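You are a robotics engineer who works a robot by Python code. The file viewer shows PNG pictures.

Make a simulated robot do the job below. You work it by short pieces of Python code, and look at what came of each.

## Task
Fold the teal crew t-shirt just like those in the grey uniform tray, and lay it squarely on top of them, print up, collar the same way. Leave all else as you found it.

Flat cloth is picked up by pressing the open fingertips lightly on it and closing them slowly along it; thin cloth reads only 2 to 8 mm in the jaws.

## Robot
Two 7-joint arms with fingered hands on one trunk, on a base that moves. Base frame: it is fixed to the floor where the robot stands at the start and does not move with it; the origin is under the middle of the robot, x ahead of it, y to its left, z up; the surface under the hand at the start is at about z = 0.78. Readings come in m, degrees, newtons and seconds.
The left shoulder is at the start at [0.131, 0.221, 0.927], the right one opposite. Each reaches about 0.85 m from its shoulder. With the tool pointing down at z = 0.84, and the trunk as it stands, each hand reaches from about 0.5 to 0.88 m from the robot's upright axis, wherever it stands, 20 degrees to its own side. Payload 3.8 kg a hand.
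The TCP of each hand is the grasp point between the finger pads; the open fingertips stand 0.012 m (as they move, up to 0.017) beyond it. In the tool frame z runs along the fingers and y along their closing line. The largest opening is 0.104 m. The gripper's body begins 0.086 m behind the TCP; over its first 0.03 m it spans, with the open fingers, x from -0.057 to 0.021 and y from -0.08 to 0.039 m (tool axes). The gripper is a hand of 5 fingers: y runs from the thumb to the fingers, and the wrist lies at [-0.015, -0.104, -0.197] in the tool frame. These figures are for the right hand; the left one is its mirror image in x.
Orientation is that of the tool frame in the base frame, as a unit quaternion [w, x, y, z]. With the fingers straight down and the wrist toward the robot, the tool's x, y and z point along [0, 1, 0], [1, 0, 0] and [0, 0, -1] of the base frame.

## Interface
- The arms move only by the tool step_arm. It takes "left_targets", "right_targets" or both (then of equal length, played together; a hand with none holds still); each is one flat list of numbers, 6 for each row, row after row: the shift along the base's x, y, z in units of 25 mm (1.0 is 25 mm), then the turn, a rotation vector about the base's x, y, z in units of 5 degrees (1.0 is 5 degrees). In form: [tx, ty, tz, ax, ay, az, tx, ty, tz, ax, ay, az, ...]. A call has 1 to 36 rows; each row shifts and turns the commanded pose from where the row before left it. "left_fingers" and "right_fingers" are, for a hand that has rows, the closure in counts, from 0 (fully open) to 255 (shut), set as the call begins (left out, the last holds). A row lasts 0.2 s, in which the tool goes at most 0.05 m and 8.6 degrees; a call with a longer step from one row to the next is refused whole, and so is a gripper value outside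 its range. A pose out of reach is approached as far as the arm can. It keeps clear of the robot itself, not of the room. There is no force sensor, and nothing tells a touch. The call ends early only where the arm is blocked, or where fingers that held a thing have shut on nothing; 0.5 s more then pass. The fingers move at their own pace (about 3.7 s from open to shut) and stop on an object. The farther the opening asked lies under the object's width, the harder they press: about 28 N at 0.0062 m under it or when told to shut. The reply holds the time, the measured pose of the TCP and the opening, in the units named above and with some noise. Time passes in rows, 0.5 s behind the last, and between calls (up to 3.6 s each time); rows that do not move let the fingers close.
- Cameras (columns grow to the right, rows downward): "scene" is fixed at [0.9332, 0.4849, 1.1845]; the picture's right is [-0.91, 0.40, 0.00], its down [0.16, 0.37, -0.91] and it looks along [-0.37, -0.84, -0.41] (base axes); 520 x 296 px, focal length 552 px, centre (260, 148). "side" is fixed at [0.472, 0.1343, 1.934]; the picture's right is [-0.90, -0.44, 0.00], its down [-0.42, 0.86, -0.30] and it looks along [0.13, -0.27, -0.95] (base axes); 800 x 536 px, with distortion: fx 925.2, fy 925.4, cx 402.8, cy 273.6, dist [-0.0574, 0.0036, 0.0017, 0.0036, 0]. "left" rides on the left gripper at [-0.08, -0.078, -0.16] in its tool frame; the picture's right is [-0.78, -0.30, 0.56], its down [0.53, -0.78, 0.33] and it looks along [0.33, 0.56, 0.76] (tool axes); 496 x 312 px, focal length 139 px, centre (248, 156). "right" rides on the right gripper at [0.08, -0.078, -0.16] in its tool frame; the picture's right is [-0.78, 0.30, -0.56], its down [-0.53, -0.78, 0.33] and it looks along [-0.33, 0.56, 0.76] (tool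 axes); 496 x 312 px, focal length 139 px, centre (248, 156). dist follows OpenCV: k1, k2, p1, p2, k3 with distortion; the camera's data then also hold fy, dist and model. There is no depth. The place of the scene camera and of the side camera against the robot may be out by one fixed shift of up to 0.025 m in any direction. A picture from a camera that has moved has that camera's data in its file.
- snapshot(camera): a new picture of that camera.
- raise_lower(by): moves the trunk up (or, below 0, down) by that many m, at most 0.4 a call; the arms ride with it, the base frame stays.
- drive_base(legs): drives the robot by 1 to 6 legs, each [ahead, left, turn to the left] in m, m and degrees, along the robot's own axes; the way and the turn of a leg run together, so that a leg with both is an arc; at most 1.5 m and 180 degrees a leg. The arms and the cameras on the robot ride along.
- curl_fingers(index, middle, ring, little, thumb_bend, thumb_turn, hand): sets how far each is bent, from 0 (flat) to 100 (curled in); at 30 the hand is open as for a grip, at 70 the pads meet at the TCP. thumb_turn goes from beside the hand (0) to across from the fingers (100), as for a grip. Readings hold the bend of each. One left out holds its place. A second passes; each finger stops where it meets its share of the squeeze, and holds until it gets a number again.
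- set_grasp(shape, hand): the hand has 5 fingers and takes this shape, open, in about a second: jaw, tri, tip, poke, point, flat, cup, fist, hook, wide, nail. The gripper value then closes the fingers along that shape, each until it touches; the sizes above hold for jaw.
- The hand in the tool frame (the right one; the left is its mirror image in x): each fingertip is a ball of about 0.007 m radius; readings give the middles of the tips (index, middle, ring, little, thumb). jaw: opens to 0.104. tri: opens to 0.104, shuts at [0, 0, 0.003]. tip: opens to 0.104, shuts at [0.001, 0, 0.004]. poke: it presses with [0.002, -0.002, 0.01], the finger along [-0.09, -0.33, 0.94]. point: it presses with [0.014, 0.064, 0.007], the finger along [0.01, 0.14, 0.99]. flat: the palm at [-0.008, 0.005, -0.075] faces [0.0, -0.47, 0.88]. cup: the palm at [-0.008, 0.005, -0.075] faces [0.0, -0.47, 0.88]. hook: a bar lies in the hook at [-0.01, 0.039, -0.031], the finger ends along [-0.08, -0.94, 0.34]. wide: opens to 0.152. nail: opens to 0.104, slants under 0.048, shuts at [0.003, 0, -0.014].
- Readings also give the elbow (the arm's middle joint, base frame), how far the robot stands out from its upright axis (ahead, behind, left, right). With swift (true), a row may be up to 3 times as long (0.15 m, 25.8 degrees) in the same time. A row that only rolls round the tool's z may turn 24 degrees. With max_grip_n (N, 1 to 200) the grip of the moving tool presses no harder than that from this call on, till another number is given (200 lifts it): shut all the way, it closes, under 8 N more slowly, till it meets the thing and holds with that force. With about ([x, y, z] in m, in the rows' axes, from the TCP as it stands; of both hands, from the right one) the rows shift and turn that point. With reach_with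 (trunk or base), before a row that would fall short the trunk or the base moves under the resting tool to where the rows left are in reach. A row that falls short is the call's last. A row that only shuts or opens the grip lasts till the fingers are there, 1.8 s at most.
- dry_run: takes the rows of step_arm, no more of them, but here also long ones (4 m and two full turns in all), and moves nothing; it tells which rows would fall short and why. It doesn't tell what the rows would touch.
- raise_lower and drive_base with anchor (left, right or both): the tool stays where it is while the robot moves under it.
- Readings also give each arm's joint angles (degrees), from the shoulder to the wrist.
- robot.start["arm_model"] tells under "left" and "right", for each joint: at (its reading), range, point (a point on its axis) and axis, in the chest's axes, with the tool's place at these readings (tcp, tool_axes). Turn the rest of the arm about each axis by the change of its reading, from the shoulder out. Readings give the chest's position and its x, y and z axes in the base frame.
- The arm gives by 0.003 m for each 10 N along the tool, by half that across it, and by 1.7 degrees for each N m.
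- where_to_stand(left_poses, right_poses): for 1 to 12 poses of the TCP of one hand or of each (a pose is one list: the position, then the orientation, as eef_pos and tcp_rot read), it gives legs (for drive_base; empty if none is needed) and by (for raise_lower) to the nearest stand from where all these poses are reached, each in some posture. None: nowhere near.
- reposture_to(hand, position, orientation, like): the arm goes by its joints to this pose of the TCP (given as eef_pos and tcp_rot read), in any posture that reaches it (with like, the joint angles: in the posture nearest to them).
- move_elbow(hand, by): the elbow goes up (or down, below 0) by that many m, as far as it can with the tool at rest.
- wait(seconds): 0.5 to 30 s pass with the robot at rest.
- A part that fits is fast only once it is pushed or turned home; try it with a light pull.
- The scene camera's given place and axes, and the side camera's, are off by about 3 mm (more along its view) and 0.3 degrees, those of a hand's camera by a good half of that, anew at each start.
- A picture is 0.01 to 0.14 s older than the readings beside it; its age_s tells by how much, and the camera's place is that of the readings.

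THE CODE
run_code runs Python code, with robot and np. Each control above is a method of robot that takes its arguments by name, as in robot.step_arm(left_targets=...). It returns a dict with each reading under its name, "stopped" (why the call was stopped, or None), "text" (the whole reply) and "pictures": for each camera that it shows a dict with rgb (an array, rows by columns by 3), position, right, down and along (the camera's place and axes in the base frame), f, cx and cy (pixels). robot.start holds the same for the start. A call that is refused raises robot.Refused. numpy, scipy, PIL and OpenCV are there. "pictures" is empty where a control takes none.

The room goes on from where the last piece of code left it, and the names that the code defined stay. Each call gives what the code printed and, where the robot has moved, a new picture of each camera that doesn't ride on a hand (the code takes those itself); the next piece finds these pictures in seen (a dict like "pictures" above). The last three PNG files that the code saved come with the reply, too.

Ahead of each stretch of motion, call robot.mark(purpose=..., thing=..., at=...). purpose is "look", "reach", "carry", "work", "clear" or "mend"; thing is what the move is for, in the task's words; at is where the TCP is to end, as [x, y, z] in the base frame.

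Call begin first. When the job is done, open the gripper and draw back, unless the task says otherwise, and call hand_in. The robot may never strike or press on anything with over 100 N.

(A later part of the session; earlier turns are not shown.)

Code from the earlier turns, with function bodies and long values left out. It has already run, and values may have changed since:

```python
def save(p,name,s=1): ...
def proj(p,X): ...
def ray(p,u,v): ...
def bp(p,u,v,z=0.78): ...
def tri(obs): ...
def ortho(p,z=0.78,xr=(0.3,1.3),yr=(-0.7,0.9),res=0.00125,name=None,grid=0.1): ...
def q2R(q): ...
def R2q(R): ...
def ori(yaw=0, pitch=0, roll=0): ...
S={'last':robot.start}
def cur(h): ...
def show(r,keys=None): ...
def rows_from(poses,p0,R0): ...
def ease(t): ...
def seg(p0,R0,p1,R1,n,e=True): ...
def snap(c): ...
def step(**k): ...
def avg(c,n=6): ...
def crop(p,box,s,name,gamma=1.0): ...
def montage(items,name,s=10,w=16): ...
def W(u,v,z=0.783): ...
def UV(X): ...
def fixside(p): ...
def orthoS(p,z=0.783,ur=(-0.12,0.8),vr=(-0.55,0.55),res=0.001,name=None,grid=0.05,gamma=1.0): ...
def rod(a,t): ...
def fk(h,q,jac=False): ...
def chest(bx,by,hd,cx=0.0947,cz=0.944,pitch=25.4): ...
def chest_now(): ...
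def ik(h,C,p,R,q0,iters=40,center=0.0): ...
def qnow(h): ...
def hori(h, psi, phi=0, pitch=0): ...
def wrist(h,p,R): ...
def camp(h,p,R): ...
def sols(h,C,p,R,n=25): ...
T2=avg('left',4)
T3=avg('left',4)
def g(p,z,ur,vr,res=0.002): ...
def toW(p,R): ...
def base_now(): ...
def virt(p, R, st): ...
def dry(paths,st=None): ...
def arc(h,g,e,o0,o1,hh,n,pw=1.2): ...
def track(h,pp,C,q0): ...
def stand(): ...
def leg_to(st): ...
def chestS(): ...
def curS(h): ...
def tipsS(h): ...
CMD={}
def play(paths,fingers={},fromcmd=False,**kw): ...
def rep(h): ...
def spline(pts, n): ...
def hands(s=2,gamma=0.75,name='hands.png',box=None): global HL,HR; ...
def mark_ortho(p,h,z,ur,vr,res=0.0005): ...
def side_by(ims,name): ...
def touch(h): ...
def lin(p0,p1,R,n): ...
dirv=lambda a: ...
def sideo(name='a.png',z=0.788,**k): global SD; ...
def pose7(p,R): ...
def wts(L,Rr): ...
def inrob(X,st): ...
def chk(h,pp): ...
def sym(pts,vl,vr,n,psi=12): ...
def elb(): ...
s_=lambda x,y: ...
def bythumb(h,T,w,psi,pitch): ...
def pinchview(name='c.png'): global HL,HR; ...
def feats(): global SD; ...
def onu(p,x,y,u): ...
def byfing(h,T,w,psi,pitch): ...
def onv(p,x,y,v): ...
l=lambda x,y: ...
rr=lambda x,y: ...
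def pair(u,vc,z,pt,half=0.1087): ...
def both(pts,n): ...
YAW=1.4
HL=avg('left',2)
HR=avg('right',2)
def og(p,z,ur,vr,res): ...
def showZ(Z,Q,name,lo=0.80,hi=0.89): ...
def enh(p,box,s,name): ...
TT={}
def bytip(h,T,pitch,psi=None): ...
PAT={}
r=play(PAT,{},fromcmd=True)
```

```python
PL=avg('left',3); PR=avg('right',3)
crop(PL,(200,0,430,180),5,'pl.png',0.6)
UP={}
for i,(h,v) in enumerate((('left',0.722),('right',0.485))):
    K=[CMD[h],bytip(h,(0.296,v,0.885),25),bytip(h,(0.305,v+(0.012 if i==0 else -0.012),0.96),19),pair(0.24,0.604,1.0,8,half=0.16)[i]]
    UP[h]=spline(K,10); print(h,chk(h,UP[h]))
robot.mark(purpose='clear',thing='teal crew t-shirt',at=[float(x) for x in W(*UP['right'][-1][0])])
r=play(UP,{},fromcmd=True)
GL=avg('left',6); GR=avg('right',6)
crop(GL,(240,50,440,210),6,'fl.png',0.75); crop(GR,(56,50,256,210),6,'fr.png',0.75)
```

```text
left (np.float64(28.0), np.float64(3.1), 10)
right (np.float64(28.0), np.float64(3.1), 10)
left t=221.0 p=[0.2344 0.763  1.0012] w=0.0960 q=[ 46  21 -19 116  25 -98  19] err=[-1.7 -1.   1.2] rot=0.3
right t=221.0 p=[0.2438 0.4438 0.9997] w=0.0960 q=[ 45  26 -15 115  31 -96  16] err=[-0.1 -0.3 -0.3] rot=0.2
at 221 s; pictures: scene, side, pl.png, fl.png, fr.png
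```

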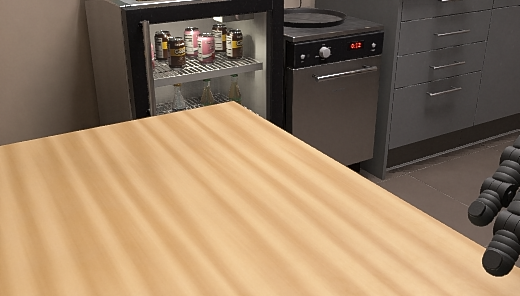

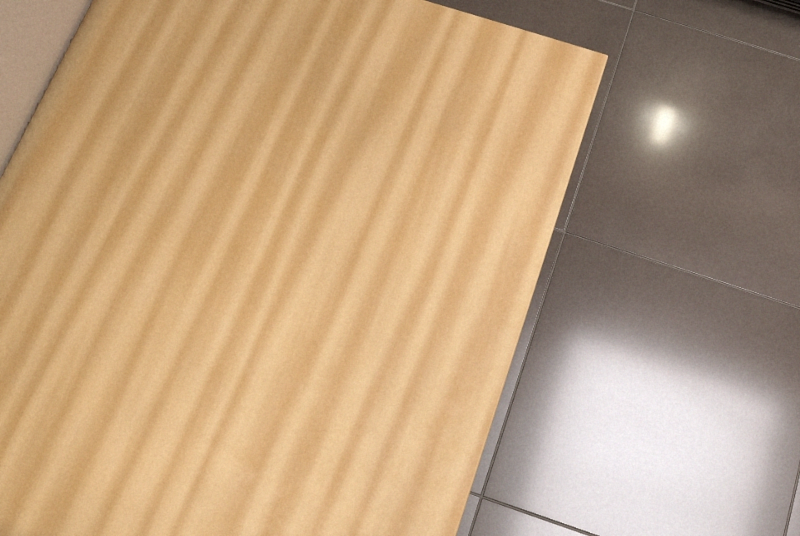

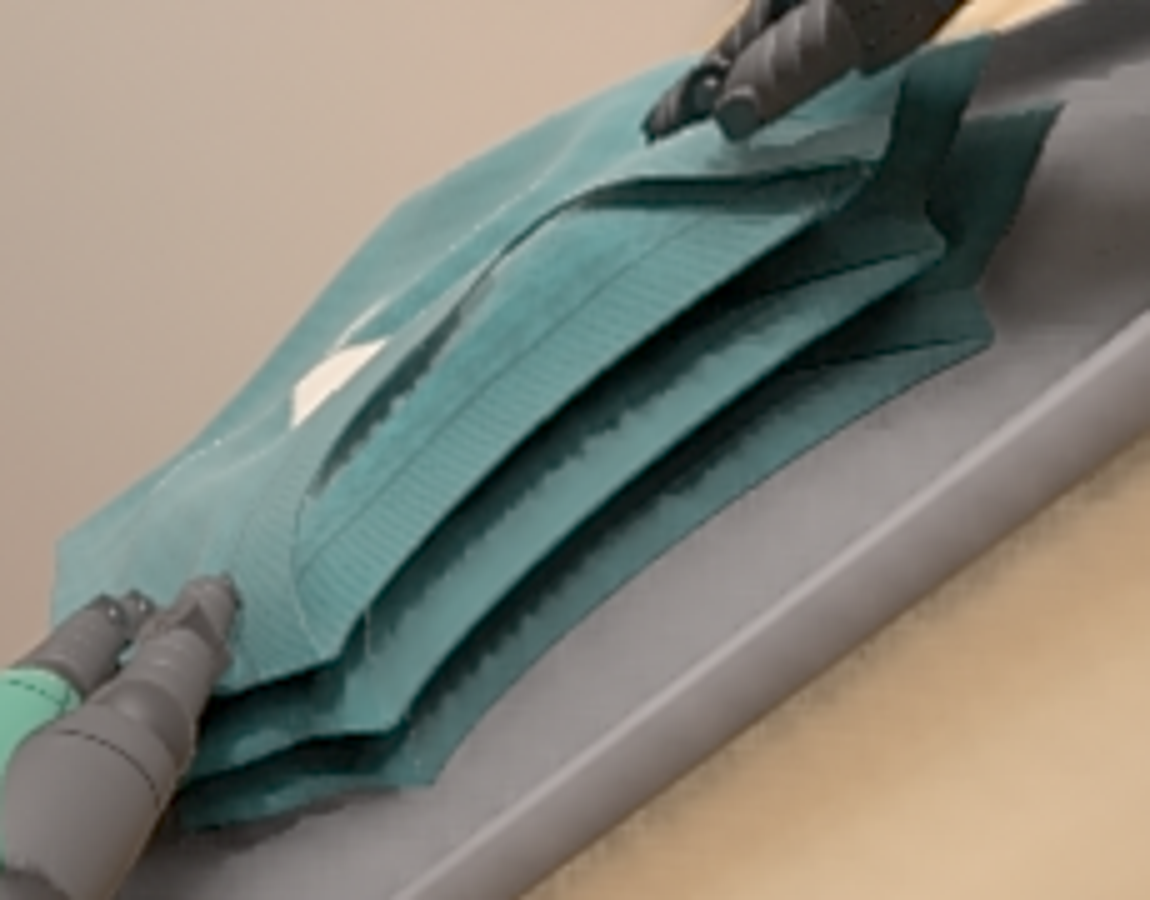

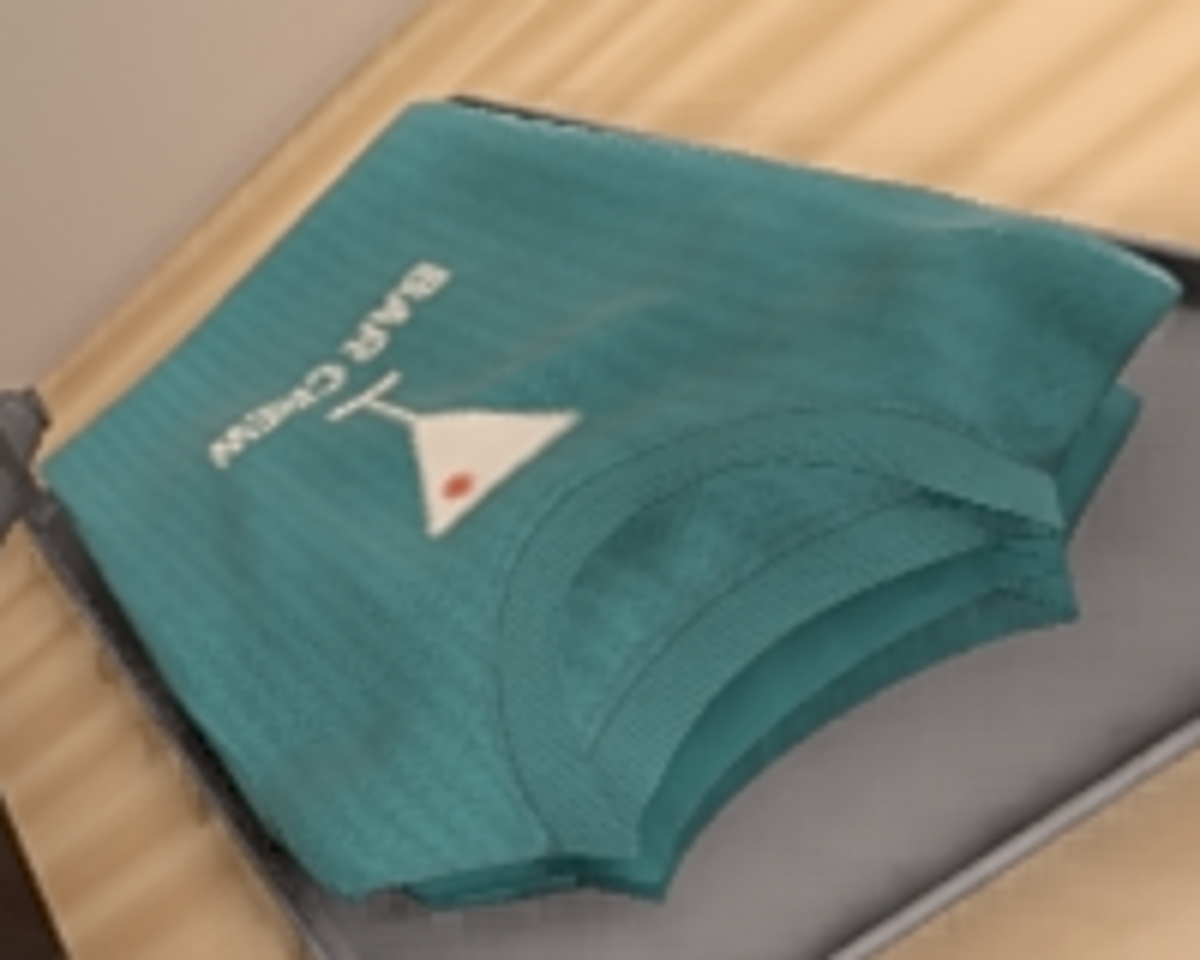

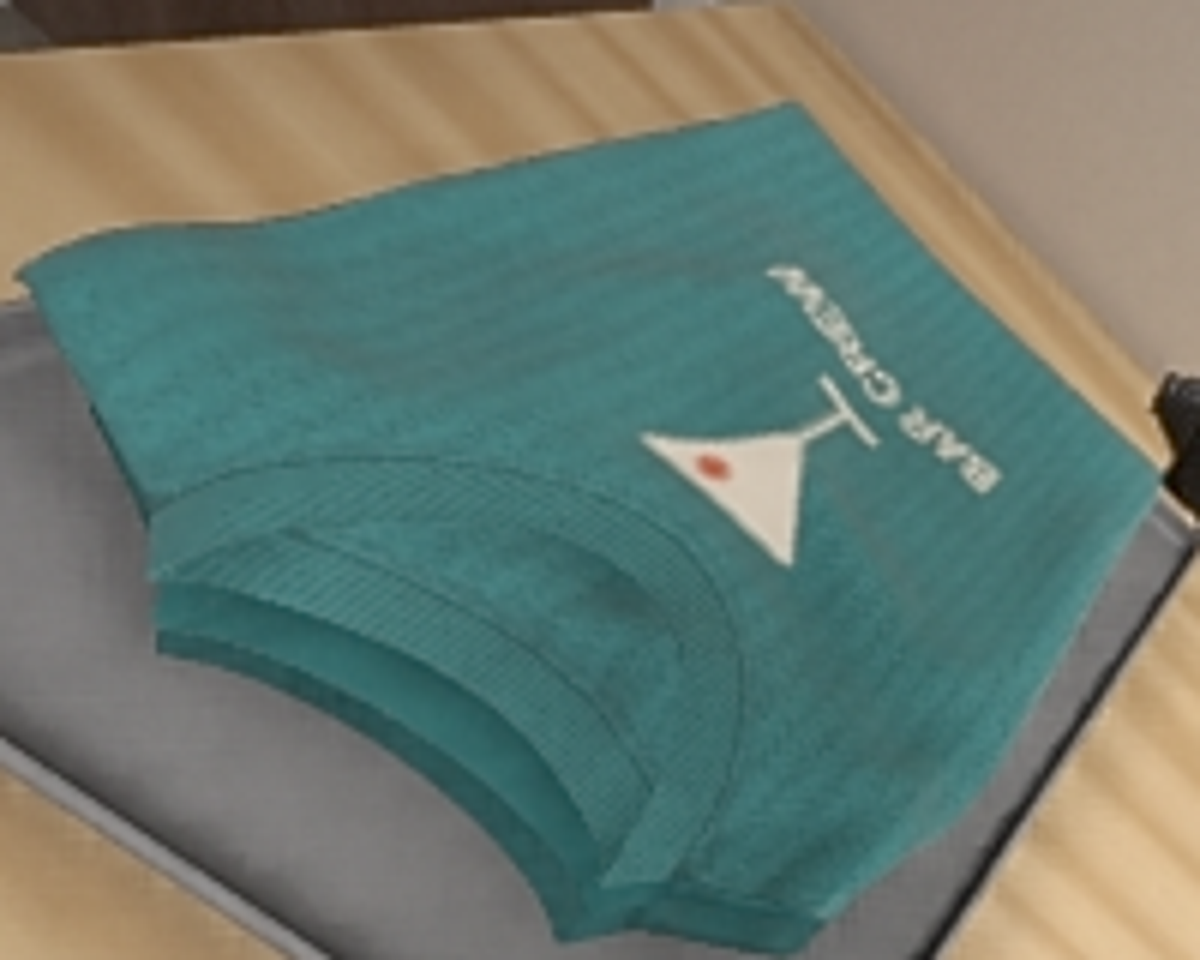

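```python
P={'farL':((43,470),(792,101)),'farR':((412,103),(1163,475)),'olive':((458,485),(713,467)),'colL':((633,857),(150,582)),'colR':((1063,528),(600,886)),
'shL':((345,897),(15,275)),'shR':((1183,290),(822,918)),'botcolL':((664,899),(156,652)),'botcolR':((1077,619),(560,941)),'W':((220,467),(768,273)),'B':((450,275),(988,494))}
for k,(a,b) in P.items():
    X,e=tri([(GL,240+a[0]/6,50+a[1]/6),(GR,56+b[0]/6,50+b[1]/6)])
    print(k,np.round(UV(X),3),e)
a=orthoS(GL,0.848,(0.1,0.65),(0.38,0.82),0.001,gamma=0.8); b=orthoS(GR,0.848,(0.1,0.65),(0.38,0.82),0.001,gamma=0.8)
c=orthoS(T2,0.818,(0.1,0.65),(0.38,0.82),0.001,gamma=0.8); d=orthoS(T3,0.818,(0.1,0.65),(0.38,0.82),0.001,gamma=0.8)
side_by([a,b,c,d],'o.png')
print(UV(T2['position']),UV(T3['position']))
```

```text
farL [0.524 0.742 0.868] [array([-0.1, -0.1]), array([-0.1,  0.1])]
farR [0.534 0.473 0.864] [array([-0.,  0.]), array([0., 0.])]
olive [0.342 0.612 0.845] [array([0.3, 0.3]), array([ 0.3, -0.3])]
colL [0.2   0.669 0.826] [array([1.1, 1. ]), array([ 1.5, -0.9])]
colR [0.207 0.522 0.828] [array([0.9, 0.5]), array([ 0.6, -0.6])]
shL [0.233 0.747 0.852] [array([1. , 1.2]), array([ 1.9, -1. ])]
shR [0.233 0.463 0.851] [array([0.2, 0.1]), array([ 0.1, -0.1])]
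botcolL [0.194 0.668 0.788] [array([0.9, 0.8]), array([ 1.2, -0.8])]
botcolR [0.196 0.52  0.783] [array([0.5, 0.3]), array([ 0.3, -0.3])]
W [0.436 0.672 0.855] [array([0.3, 0.3]), array([ 0.3, -0.3])]
B [0.444 0.533 0.84 ] [array([-0.2, -0.2]), array([-0.1,  0.2])]
[0.10072589 0.50665481 1.1104    ] [0.1026976  0.50711563 1.2891    ]
at 221 s; pictures: o.png
```

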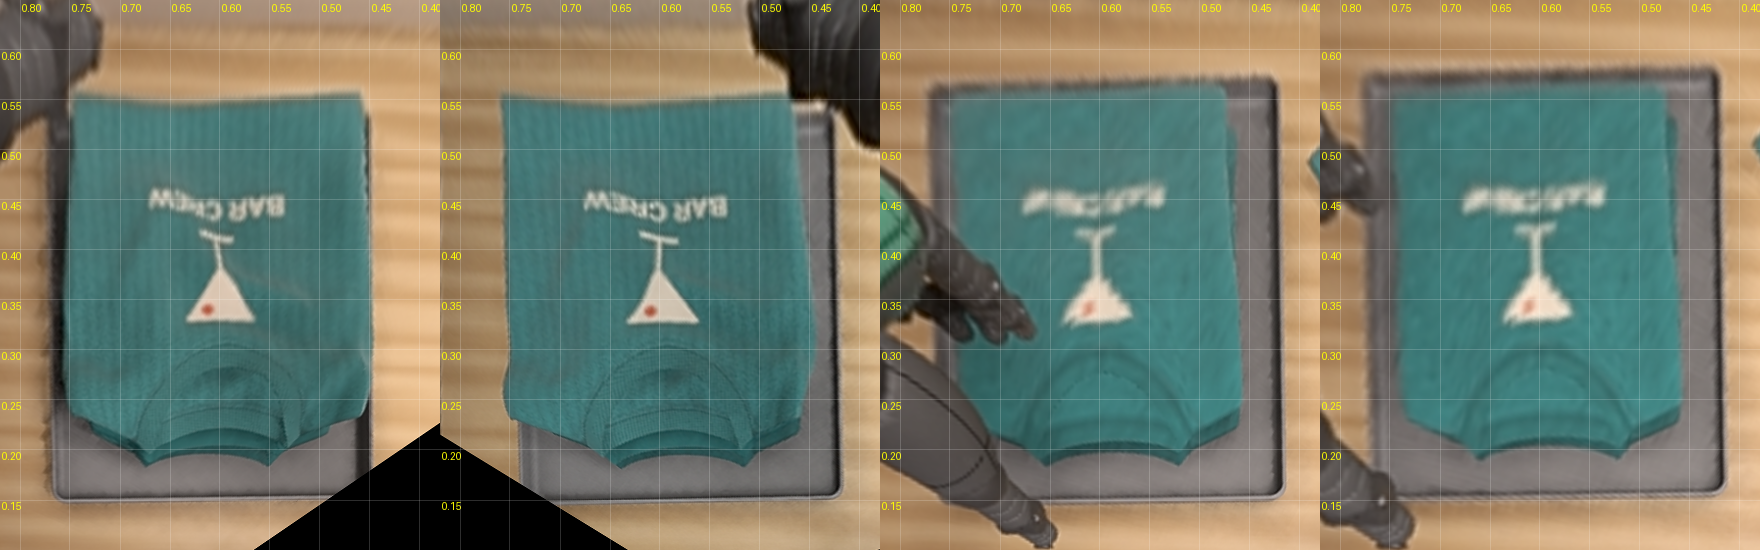

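```python
P2={}
for h,v in (('left',0.722),('right',0.492)):
    ps=(-6 if h=='left' else 6)+YAW
    K=[CMD[h],bytip(h,(0.47,v+(0.02 if h=='left' else -0.02),0.975),19,ps*1.3),bytip(h,(0.552,v,0.925),24,ps),bytip(h,(0.562,v,0.888),25,ps)]
    P2[h]=spline(K,10)+[bytip(h,(0.563,v,z),25,ps) for z in (0.874,0.862,0.852,0.844,0.840)]
    print(h,chk(h,P2[h])); print(np.array([p for p,R in P2[h]]).round(3))
    p,R=P2[h][-1]; m=TT['left']*([1,1,1] if h=='left' else [-1,1,1]); print((p+R.apply(m)).round(3))
_=dry(P2)
```

```text
left (np.float64(41.0), np.float64(2.9), 15)
[[0.252 0.762 0.991]
 [0.275 0.759 0.978]
 [0.303 0.755 0.963]
 [0.334 0.75  0.946]
 [0.37  0.742 0.93 ]
 [0.406 0.733 0.914]
 [0.438 0.724 0.897]
 [0.459 0.719 0.875]
 [0.469 0.718 0.851]
 [0.473 0.718 0.831]
 [0.474 0.718 0.817]
 [0.474 0.718 0.805]
 [0.474 0.718 0.795]
 [0.474 0.718 0.787]
 [0.474 0.718 0.783]]
[[0.549 0.7   0.846]
 [0.563 0.722 0.847]
 [0.553 0.744 0.846]
 [0.53  0.768 0.843]
 [0.503 0.675 0.85 ]]
right (np.float64(40.0), np.float64(2.8), 15)
[[0.26  0.446 0.99 ]
 [0.281 0.449 0.977]
 [0.308 0.453 0.962]
 [0.339 0.459 0.945]
 [0.373 0.466 0.929]
 [0.408 0.476 0.913]
 [0.439 0.486 0.896]
 [0.459 0.491 0.874]
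 [0.469 0.492 0.851]
 [0.473 0.491 0.831]
 [0.474 0.491 0.817]
 [0.474 0.491 0.805]
 [0.474 0.491 0.795]
 [0.474 0.491 0.787]
 [0.474 0.491 0.783]]
[[0.548 0.513 0.846]
 [0.563 0.492 0.847]
 [0.554 0.469 0.846]
 [0.533 0.444 0.843]
 [0.5   0.536 0.85 ]]
every row is in reach
at 221 s; pictures: scene, side
```

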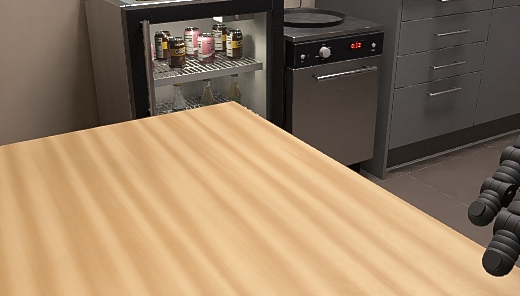

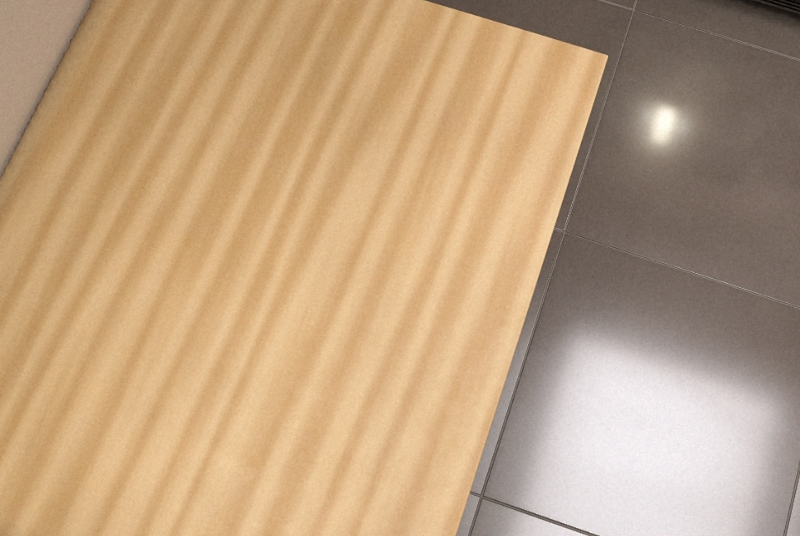

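```python
robot.mark(purpose='work',thing='teal crew t-shirt (press the fold flat)',at=[float(x) for x in W(*P2['right'][-1][0])])
r=play(P2,{},fromcmd=True)
for h in ['left','right']: print(h,tipsS(h).round(3))
print(elb())
hands(1.7)
```

```text
left t=224.5 p=[0.473  0.717  0.7852] w=0.0960 q=[ 63   0 -36  30   0 -21  33] err=[-0.9 -1.2  1.9] rot=0.1
right t=224.5 p=[0.4738 0.4915 0.7841] w=0.0960 q=[ 60   6 -34  36  11 -22  21] err=[0.  0.1 0.8] rot=0.2
left [[0.548 0.699 0.848]
 [0.561 0.72  0.848]
 [0.552 0.743 0.848]
 [0.531 0.767 0.85 ]
 [0.501 0.674 0.852]]
right [[0.549 0.513 0.849]
 [0.563 0.492 0.847]
 [0.556 0.469 0.848]
 [0.532 0.445 0.844]
 [0.5   0.535 0.851]]
elbows [array([-0.014,  0.82 ,  1.   ]), array([-0.015,  0.382,  0.986])]
None
at 225 s; pictures: scene, side, hands.png
```

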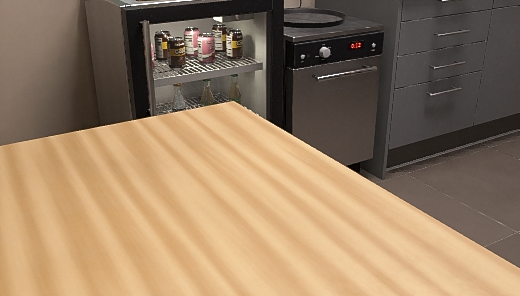

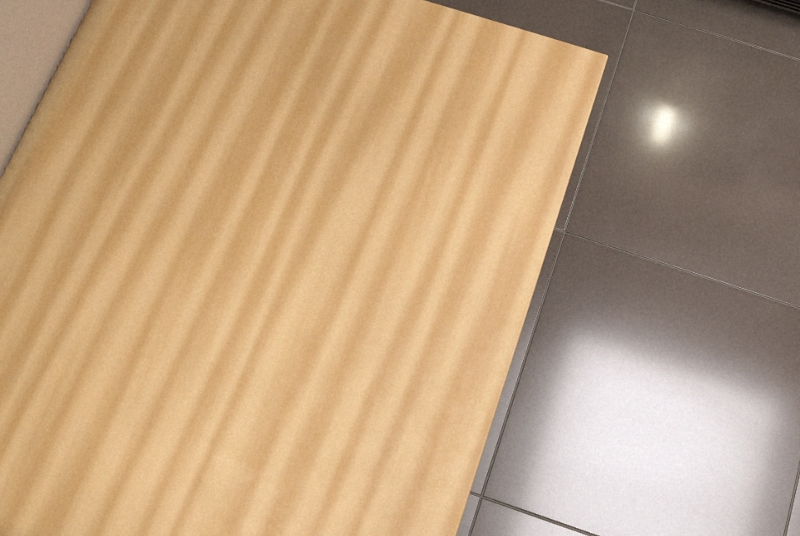

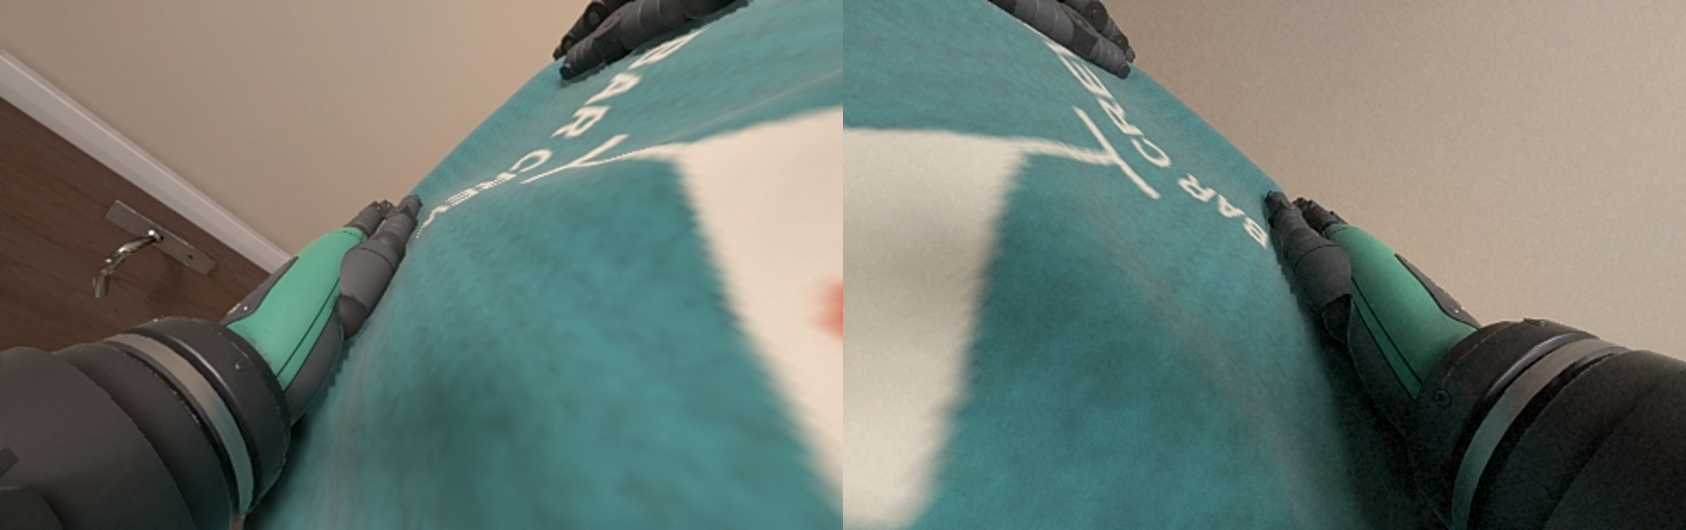

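```python
UP={}
for i,(h,v) in enumerate((('left',0.722),('right',0.492))):
    ps=(-6 if h=='left' else 6)+YAW
    K=[bytip(h,(0.563,v,0.875),25,ps),bytip(h,(0.552,v,0.925),24,ps),bytip(h,(0.46,v+(0.02 if h=='left' else -0.02),0.985),19,ps*1.3),pair(0.24,0.604,1.02,8,half=0.165)[i]]
    UP[h]=[bytip(h,(0.563,v,z),25,ps) for z in (0.853,0.875)]+spline(K,11); print(h,chk(h,UP[h]))
robot.mark(purpose='clear',thing='teal crew t-shirt',at=[float(x) for x in W(*UP['right'][-1][0])])
r=play(UP,{},fromcmd=True)
KL=avg('left',6); KR=avg('right',6)
crop(KL,(240,55,440,215),6,'fl.png',0.75); crop(KR,(56,55,256,215),6,'fr.png',0.75)
a=orthoS(KL,0.848,(0.1,0.65),(0.38,0.82),0.001,gamma=0.8); b=orthoS(KR,0.848,(0.1,0.65),(0.38,0.82),0.001,gamma=0.8)
d=orthoS(T3,0.818,(0.1,0.65),(0.38,0.82),0.001,gamma=0.8)
side_by([a,b,d],'o.png')
```

```text
left (np.float64(40.0), np.float64(2.8), 13)
right (np.float64(39.0), np.float64(2.8), 13)
left t=228.5 p=[0.2341 0.7687 1.0206] w=0.0960 q=[ 52  29 -24 116  34 -97  26] err=[-1.9 -0.2  0.6] rot=0.3
right t=228.5 p=[0.2433 0.4386 1.0196] w=0.0000 q=[ 50  34 -20 115  39 -94  22] err=[-0.7 -0.5 -0.4] rot=0.2
at 228 s; pictures: scene, side, fl.png, fr.png, o.png
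```

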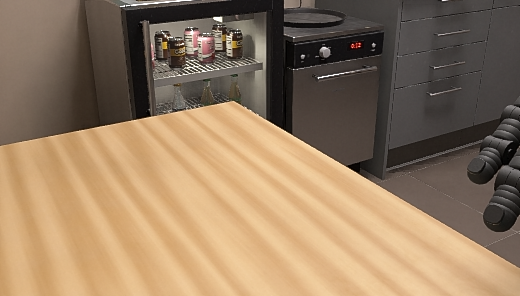

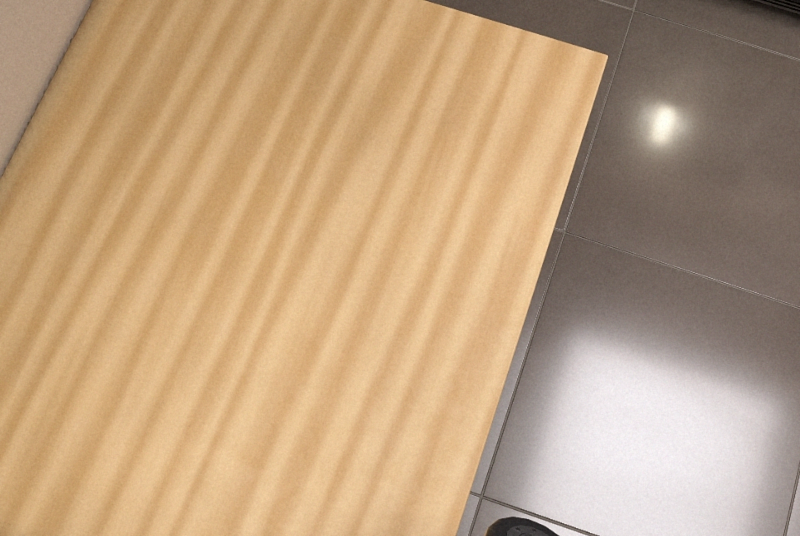

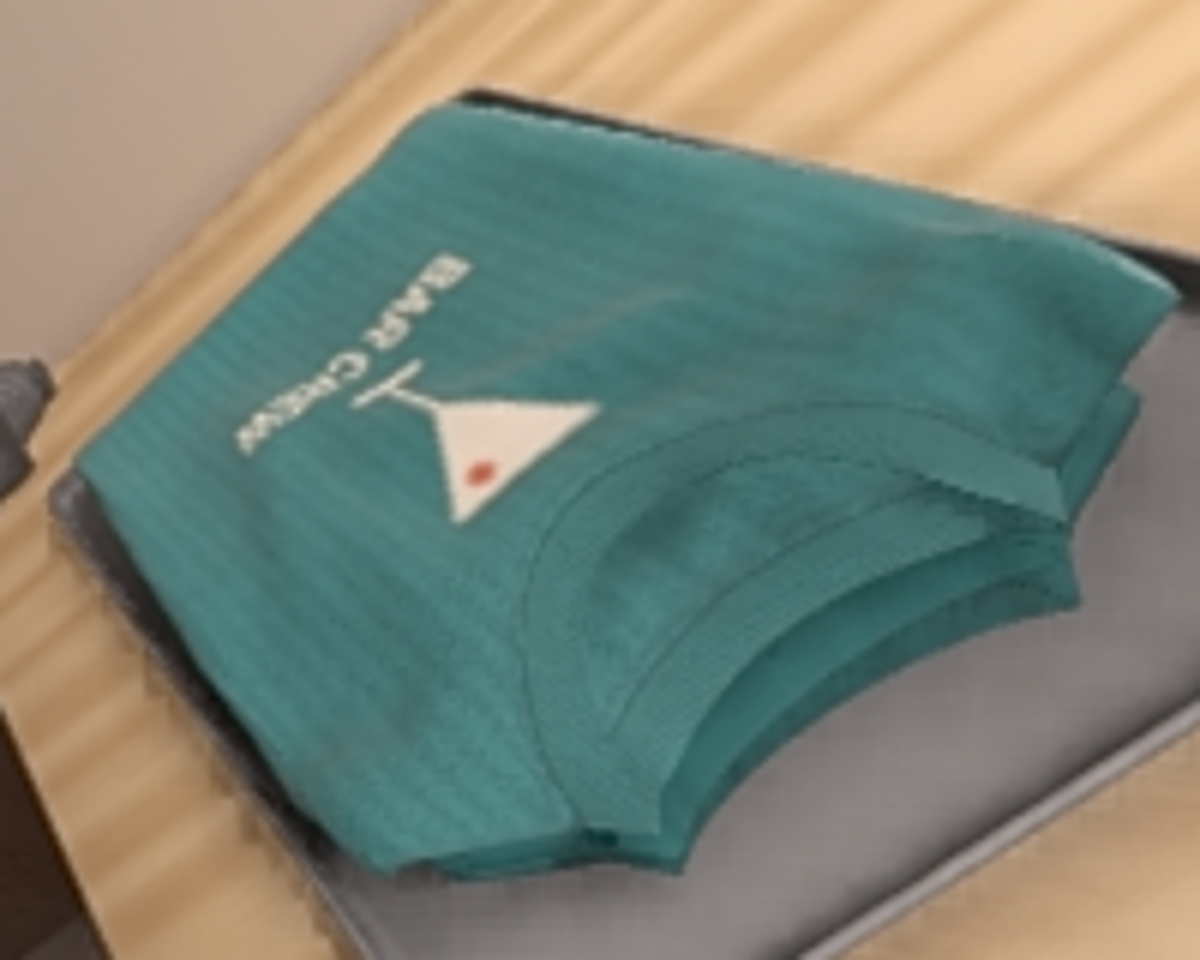

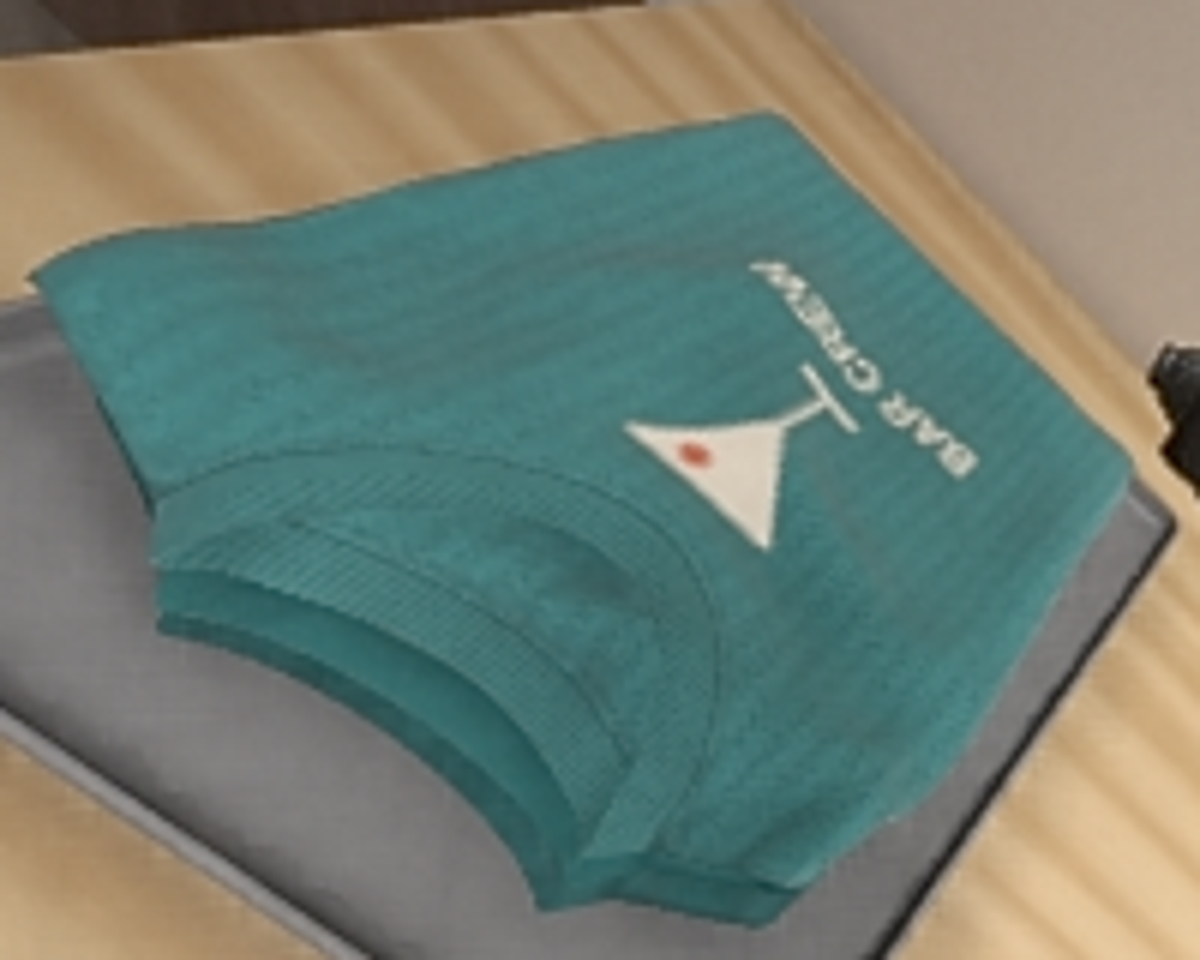

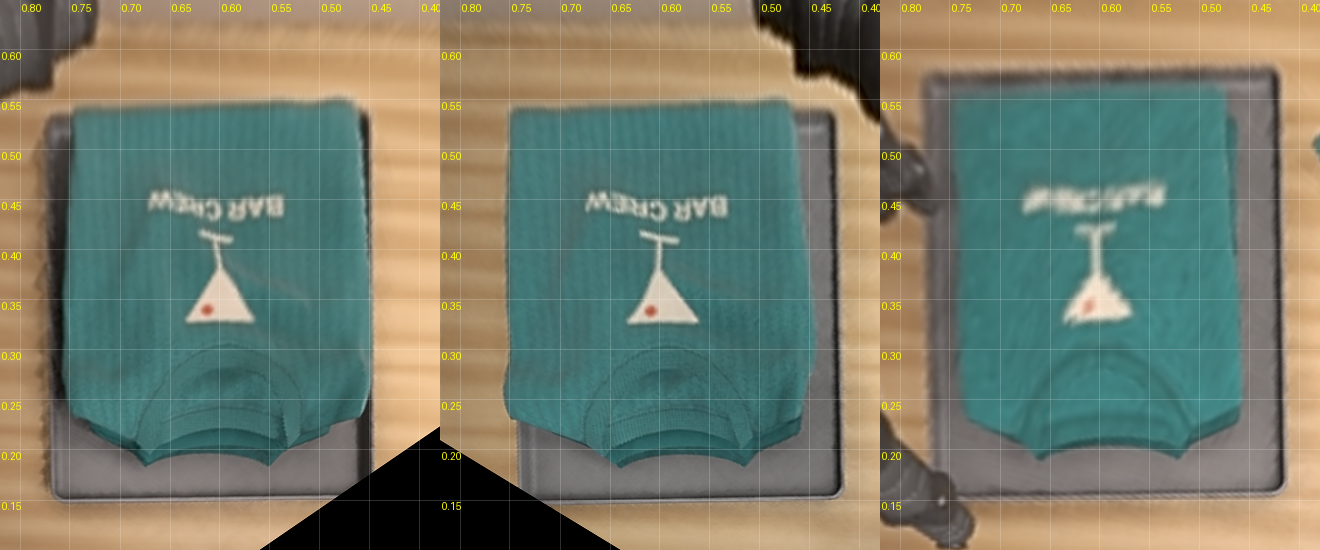

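```python
P={'farL':((76,463),(770,110)),'farR':((440,103),(1132,462)),'olive':((481,473),(694,455)),'colL':((657,833),(155,567)),'colR':((1066,523),(585,858)),
'shL':((385,872),(29,276)),'shR':((1179,294),(800,887)),'botcolL':((682,874),(160,630)),'botcolR':((1080,605),(540,911))}
for k,(a,b) in P.items():
    X,e=tri([(KL,240+a[0]/6,55+a[1]/6),(KR,56+b[0]/6,55+b[1]/6)])
    print(k,np.round(UV(X),3))
for h in ('left','right'):
    r=robot.set_grasp(shape='jaw',hand=h); S['last']=r
print(r['left_gripper_width'],r['right_gripper_width'],r['left_eef_pos'],r['right_eef_pos'])
hands(1.7)
```

```text
farL [0.526 0.745 0.856]
farR [0.528 0.474 0.862]
olive [0.343 0.612 0.844]
colL [0.2   0.668 0.826]
colR [0.208 0.52  0.825]
shL [0.231 0.745 0.854]
shR [0.234 0.461 0.849]
botcolL [0.194 0.669 0.787]
botcolR [0.196 0.521 0.785]
0.1028 0.0999 [0.5962, 0.6575, 1.0206] [0.6461, 0.3315, 1.0203]
at 230 s; pictures: scene, side, hands.png
```

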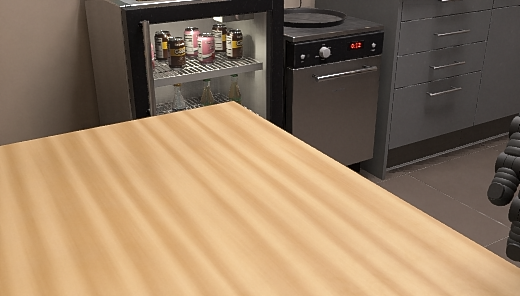

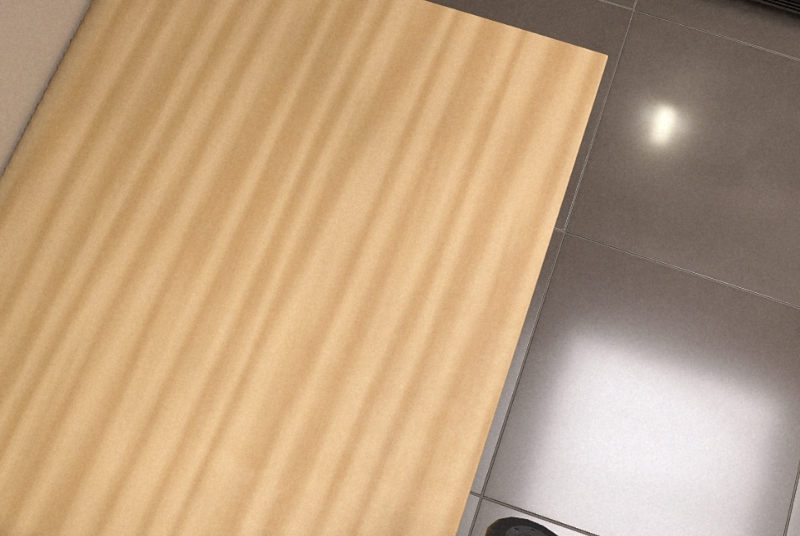

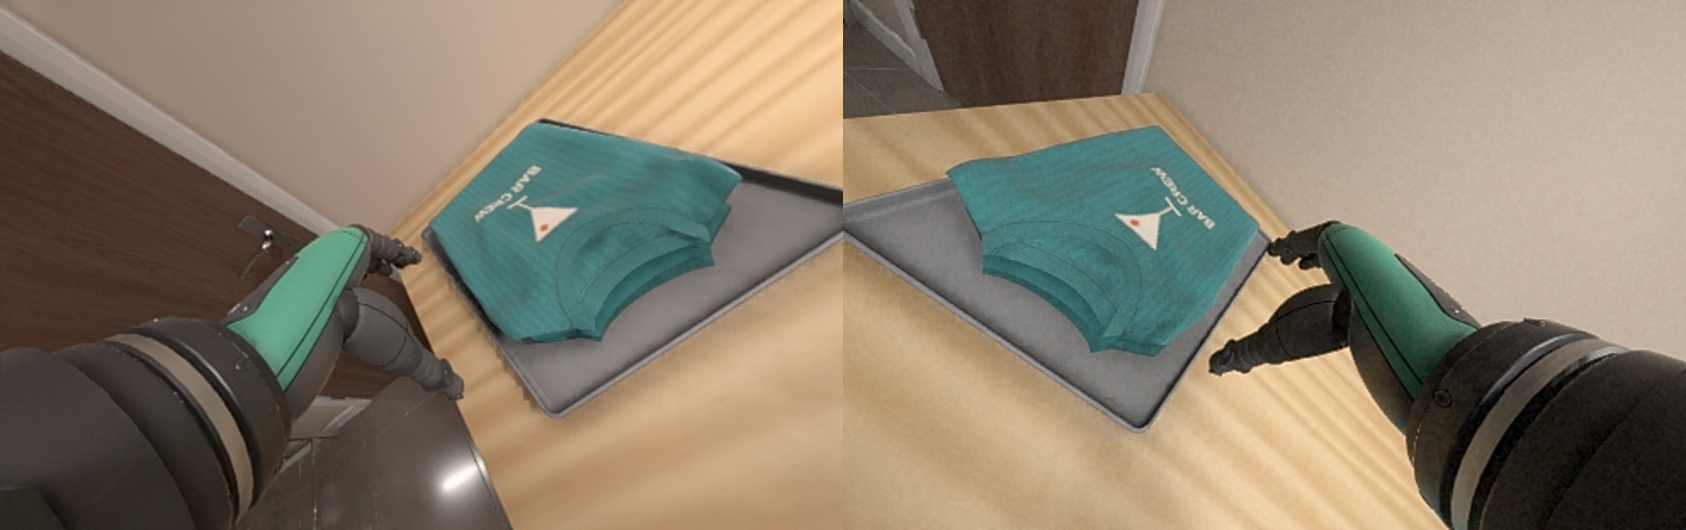

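Request:
hand_in()

```text
Handed in.
```

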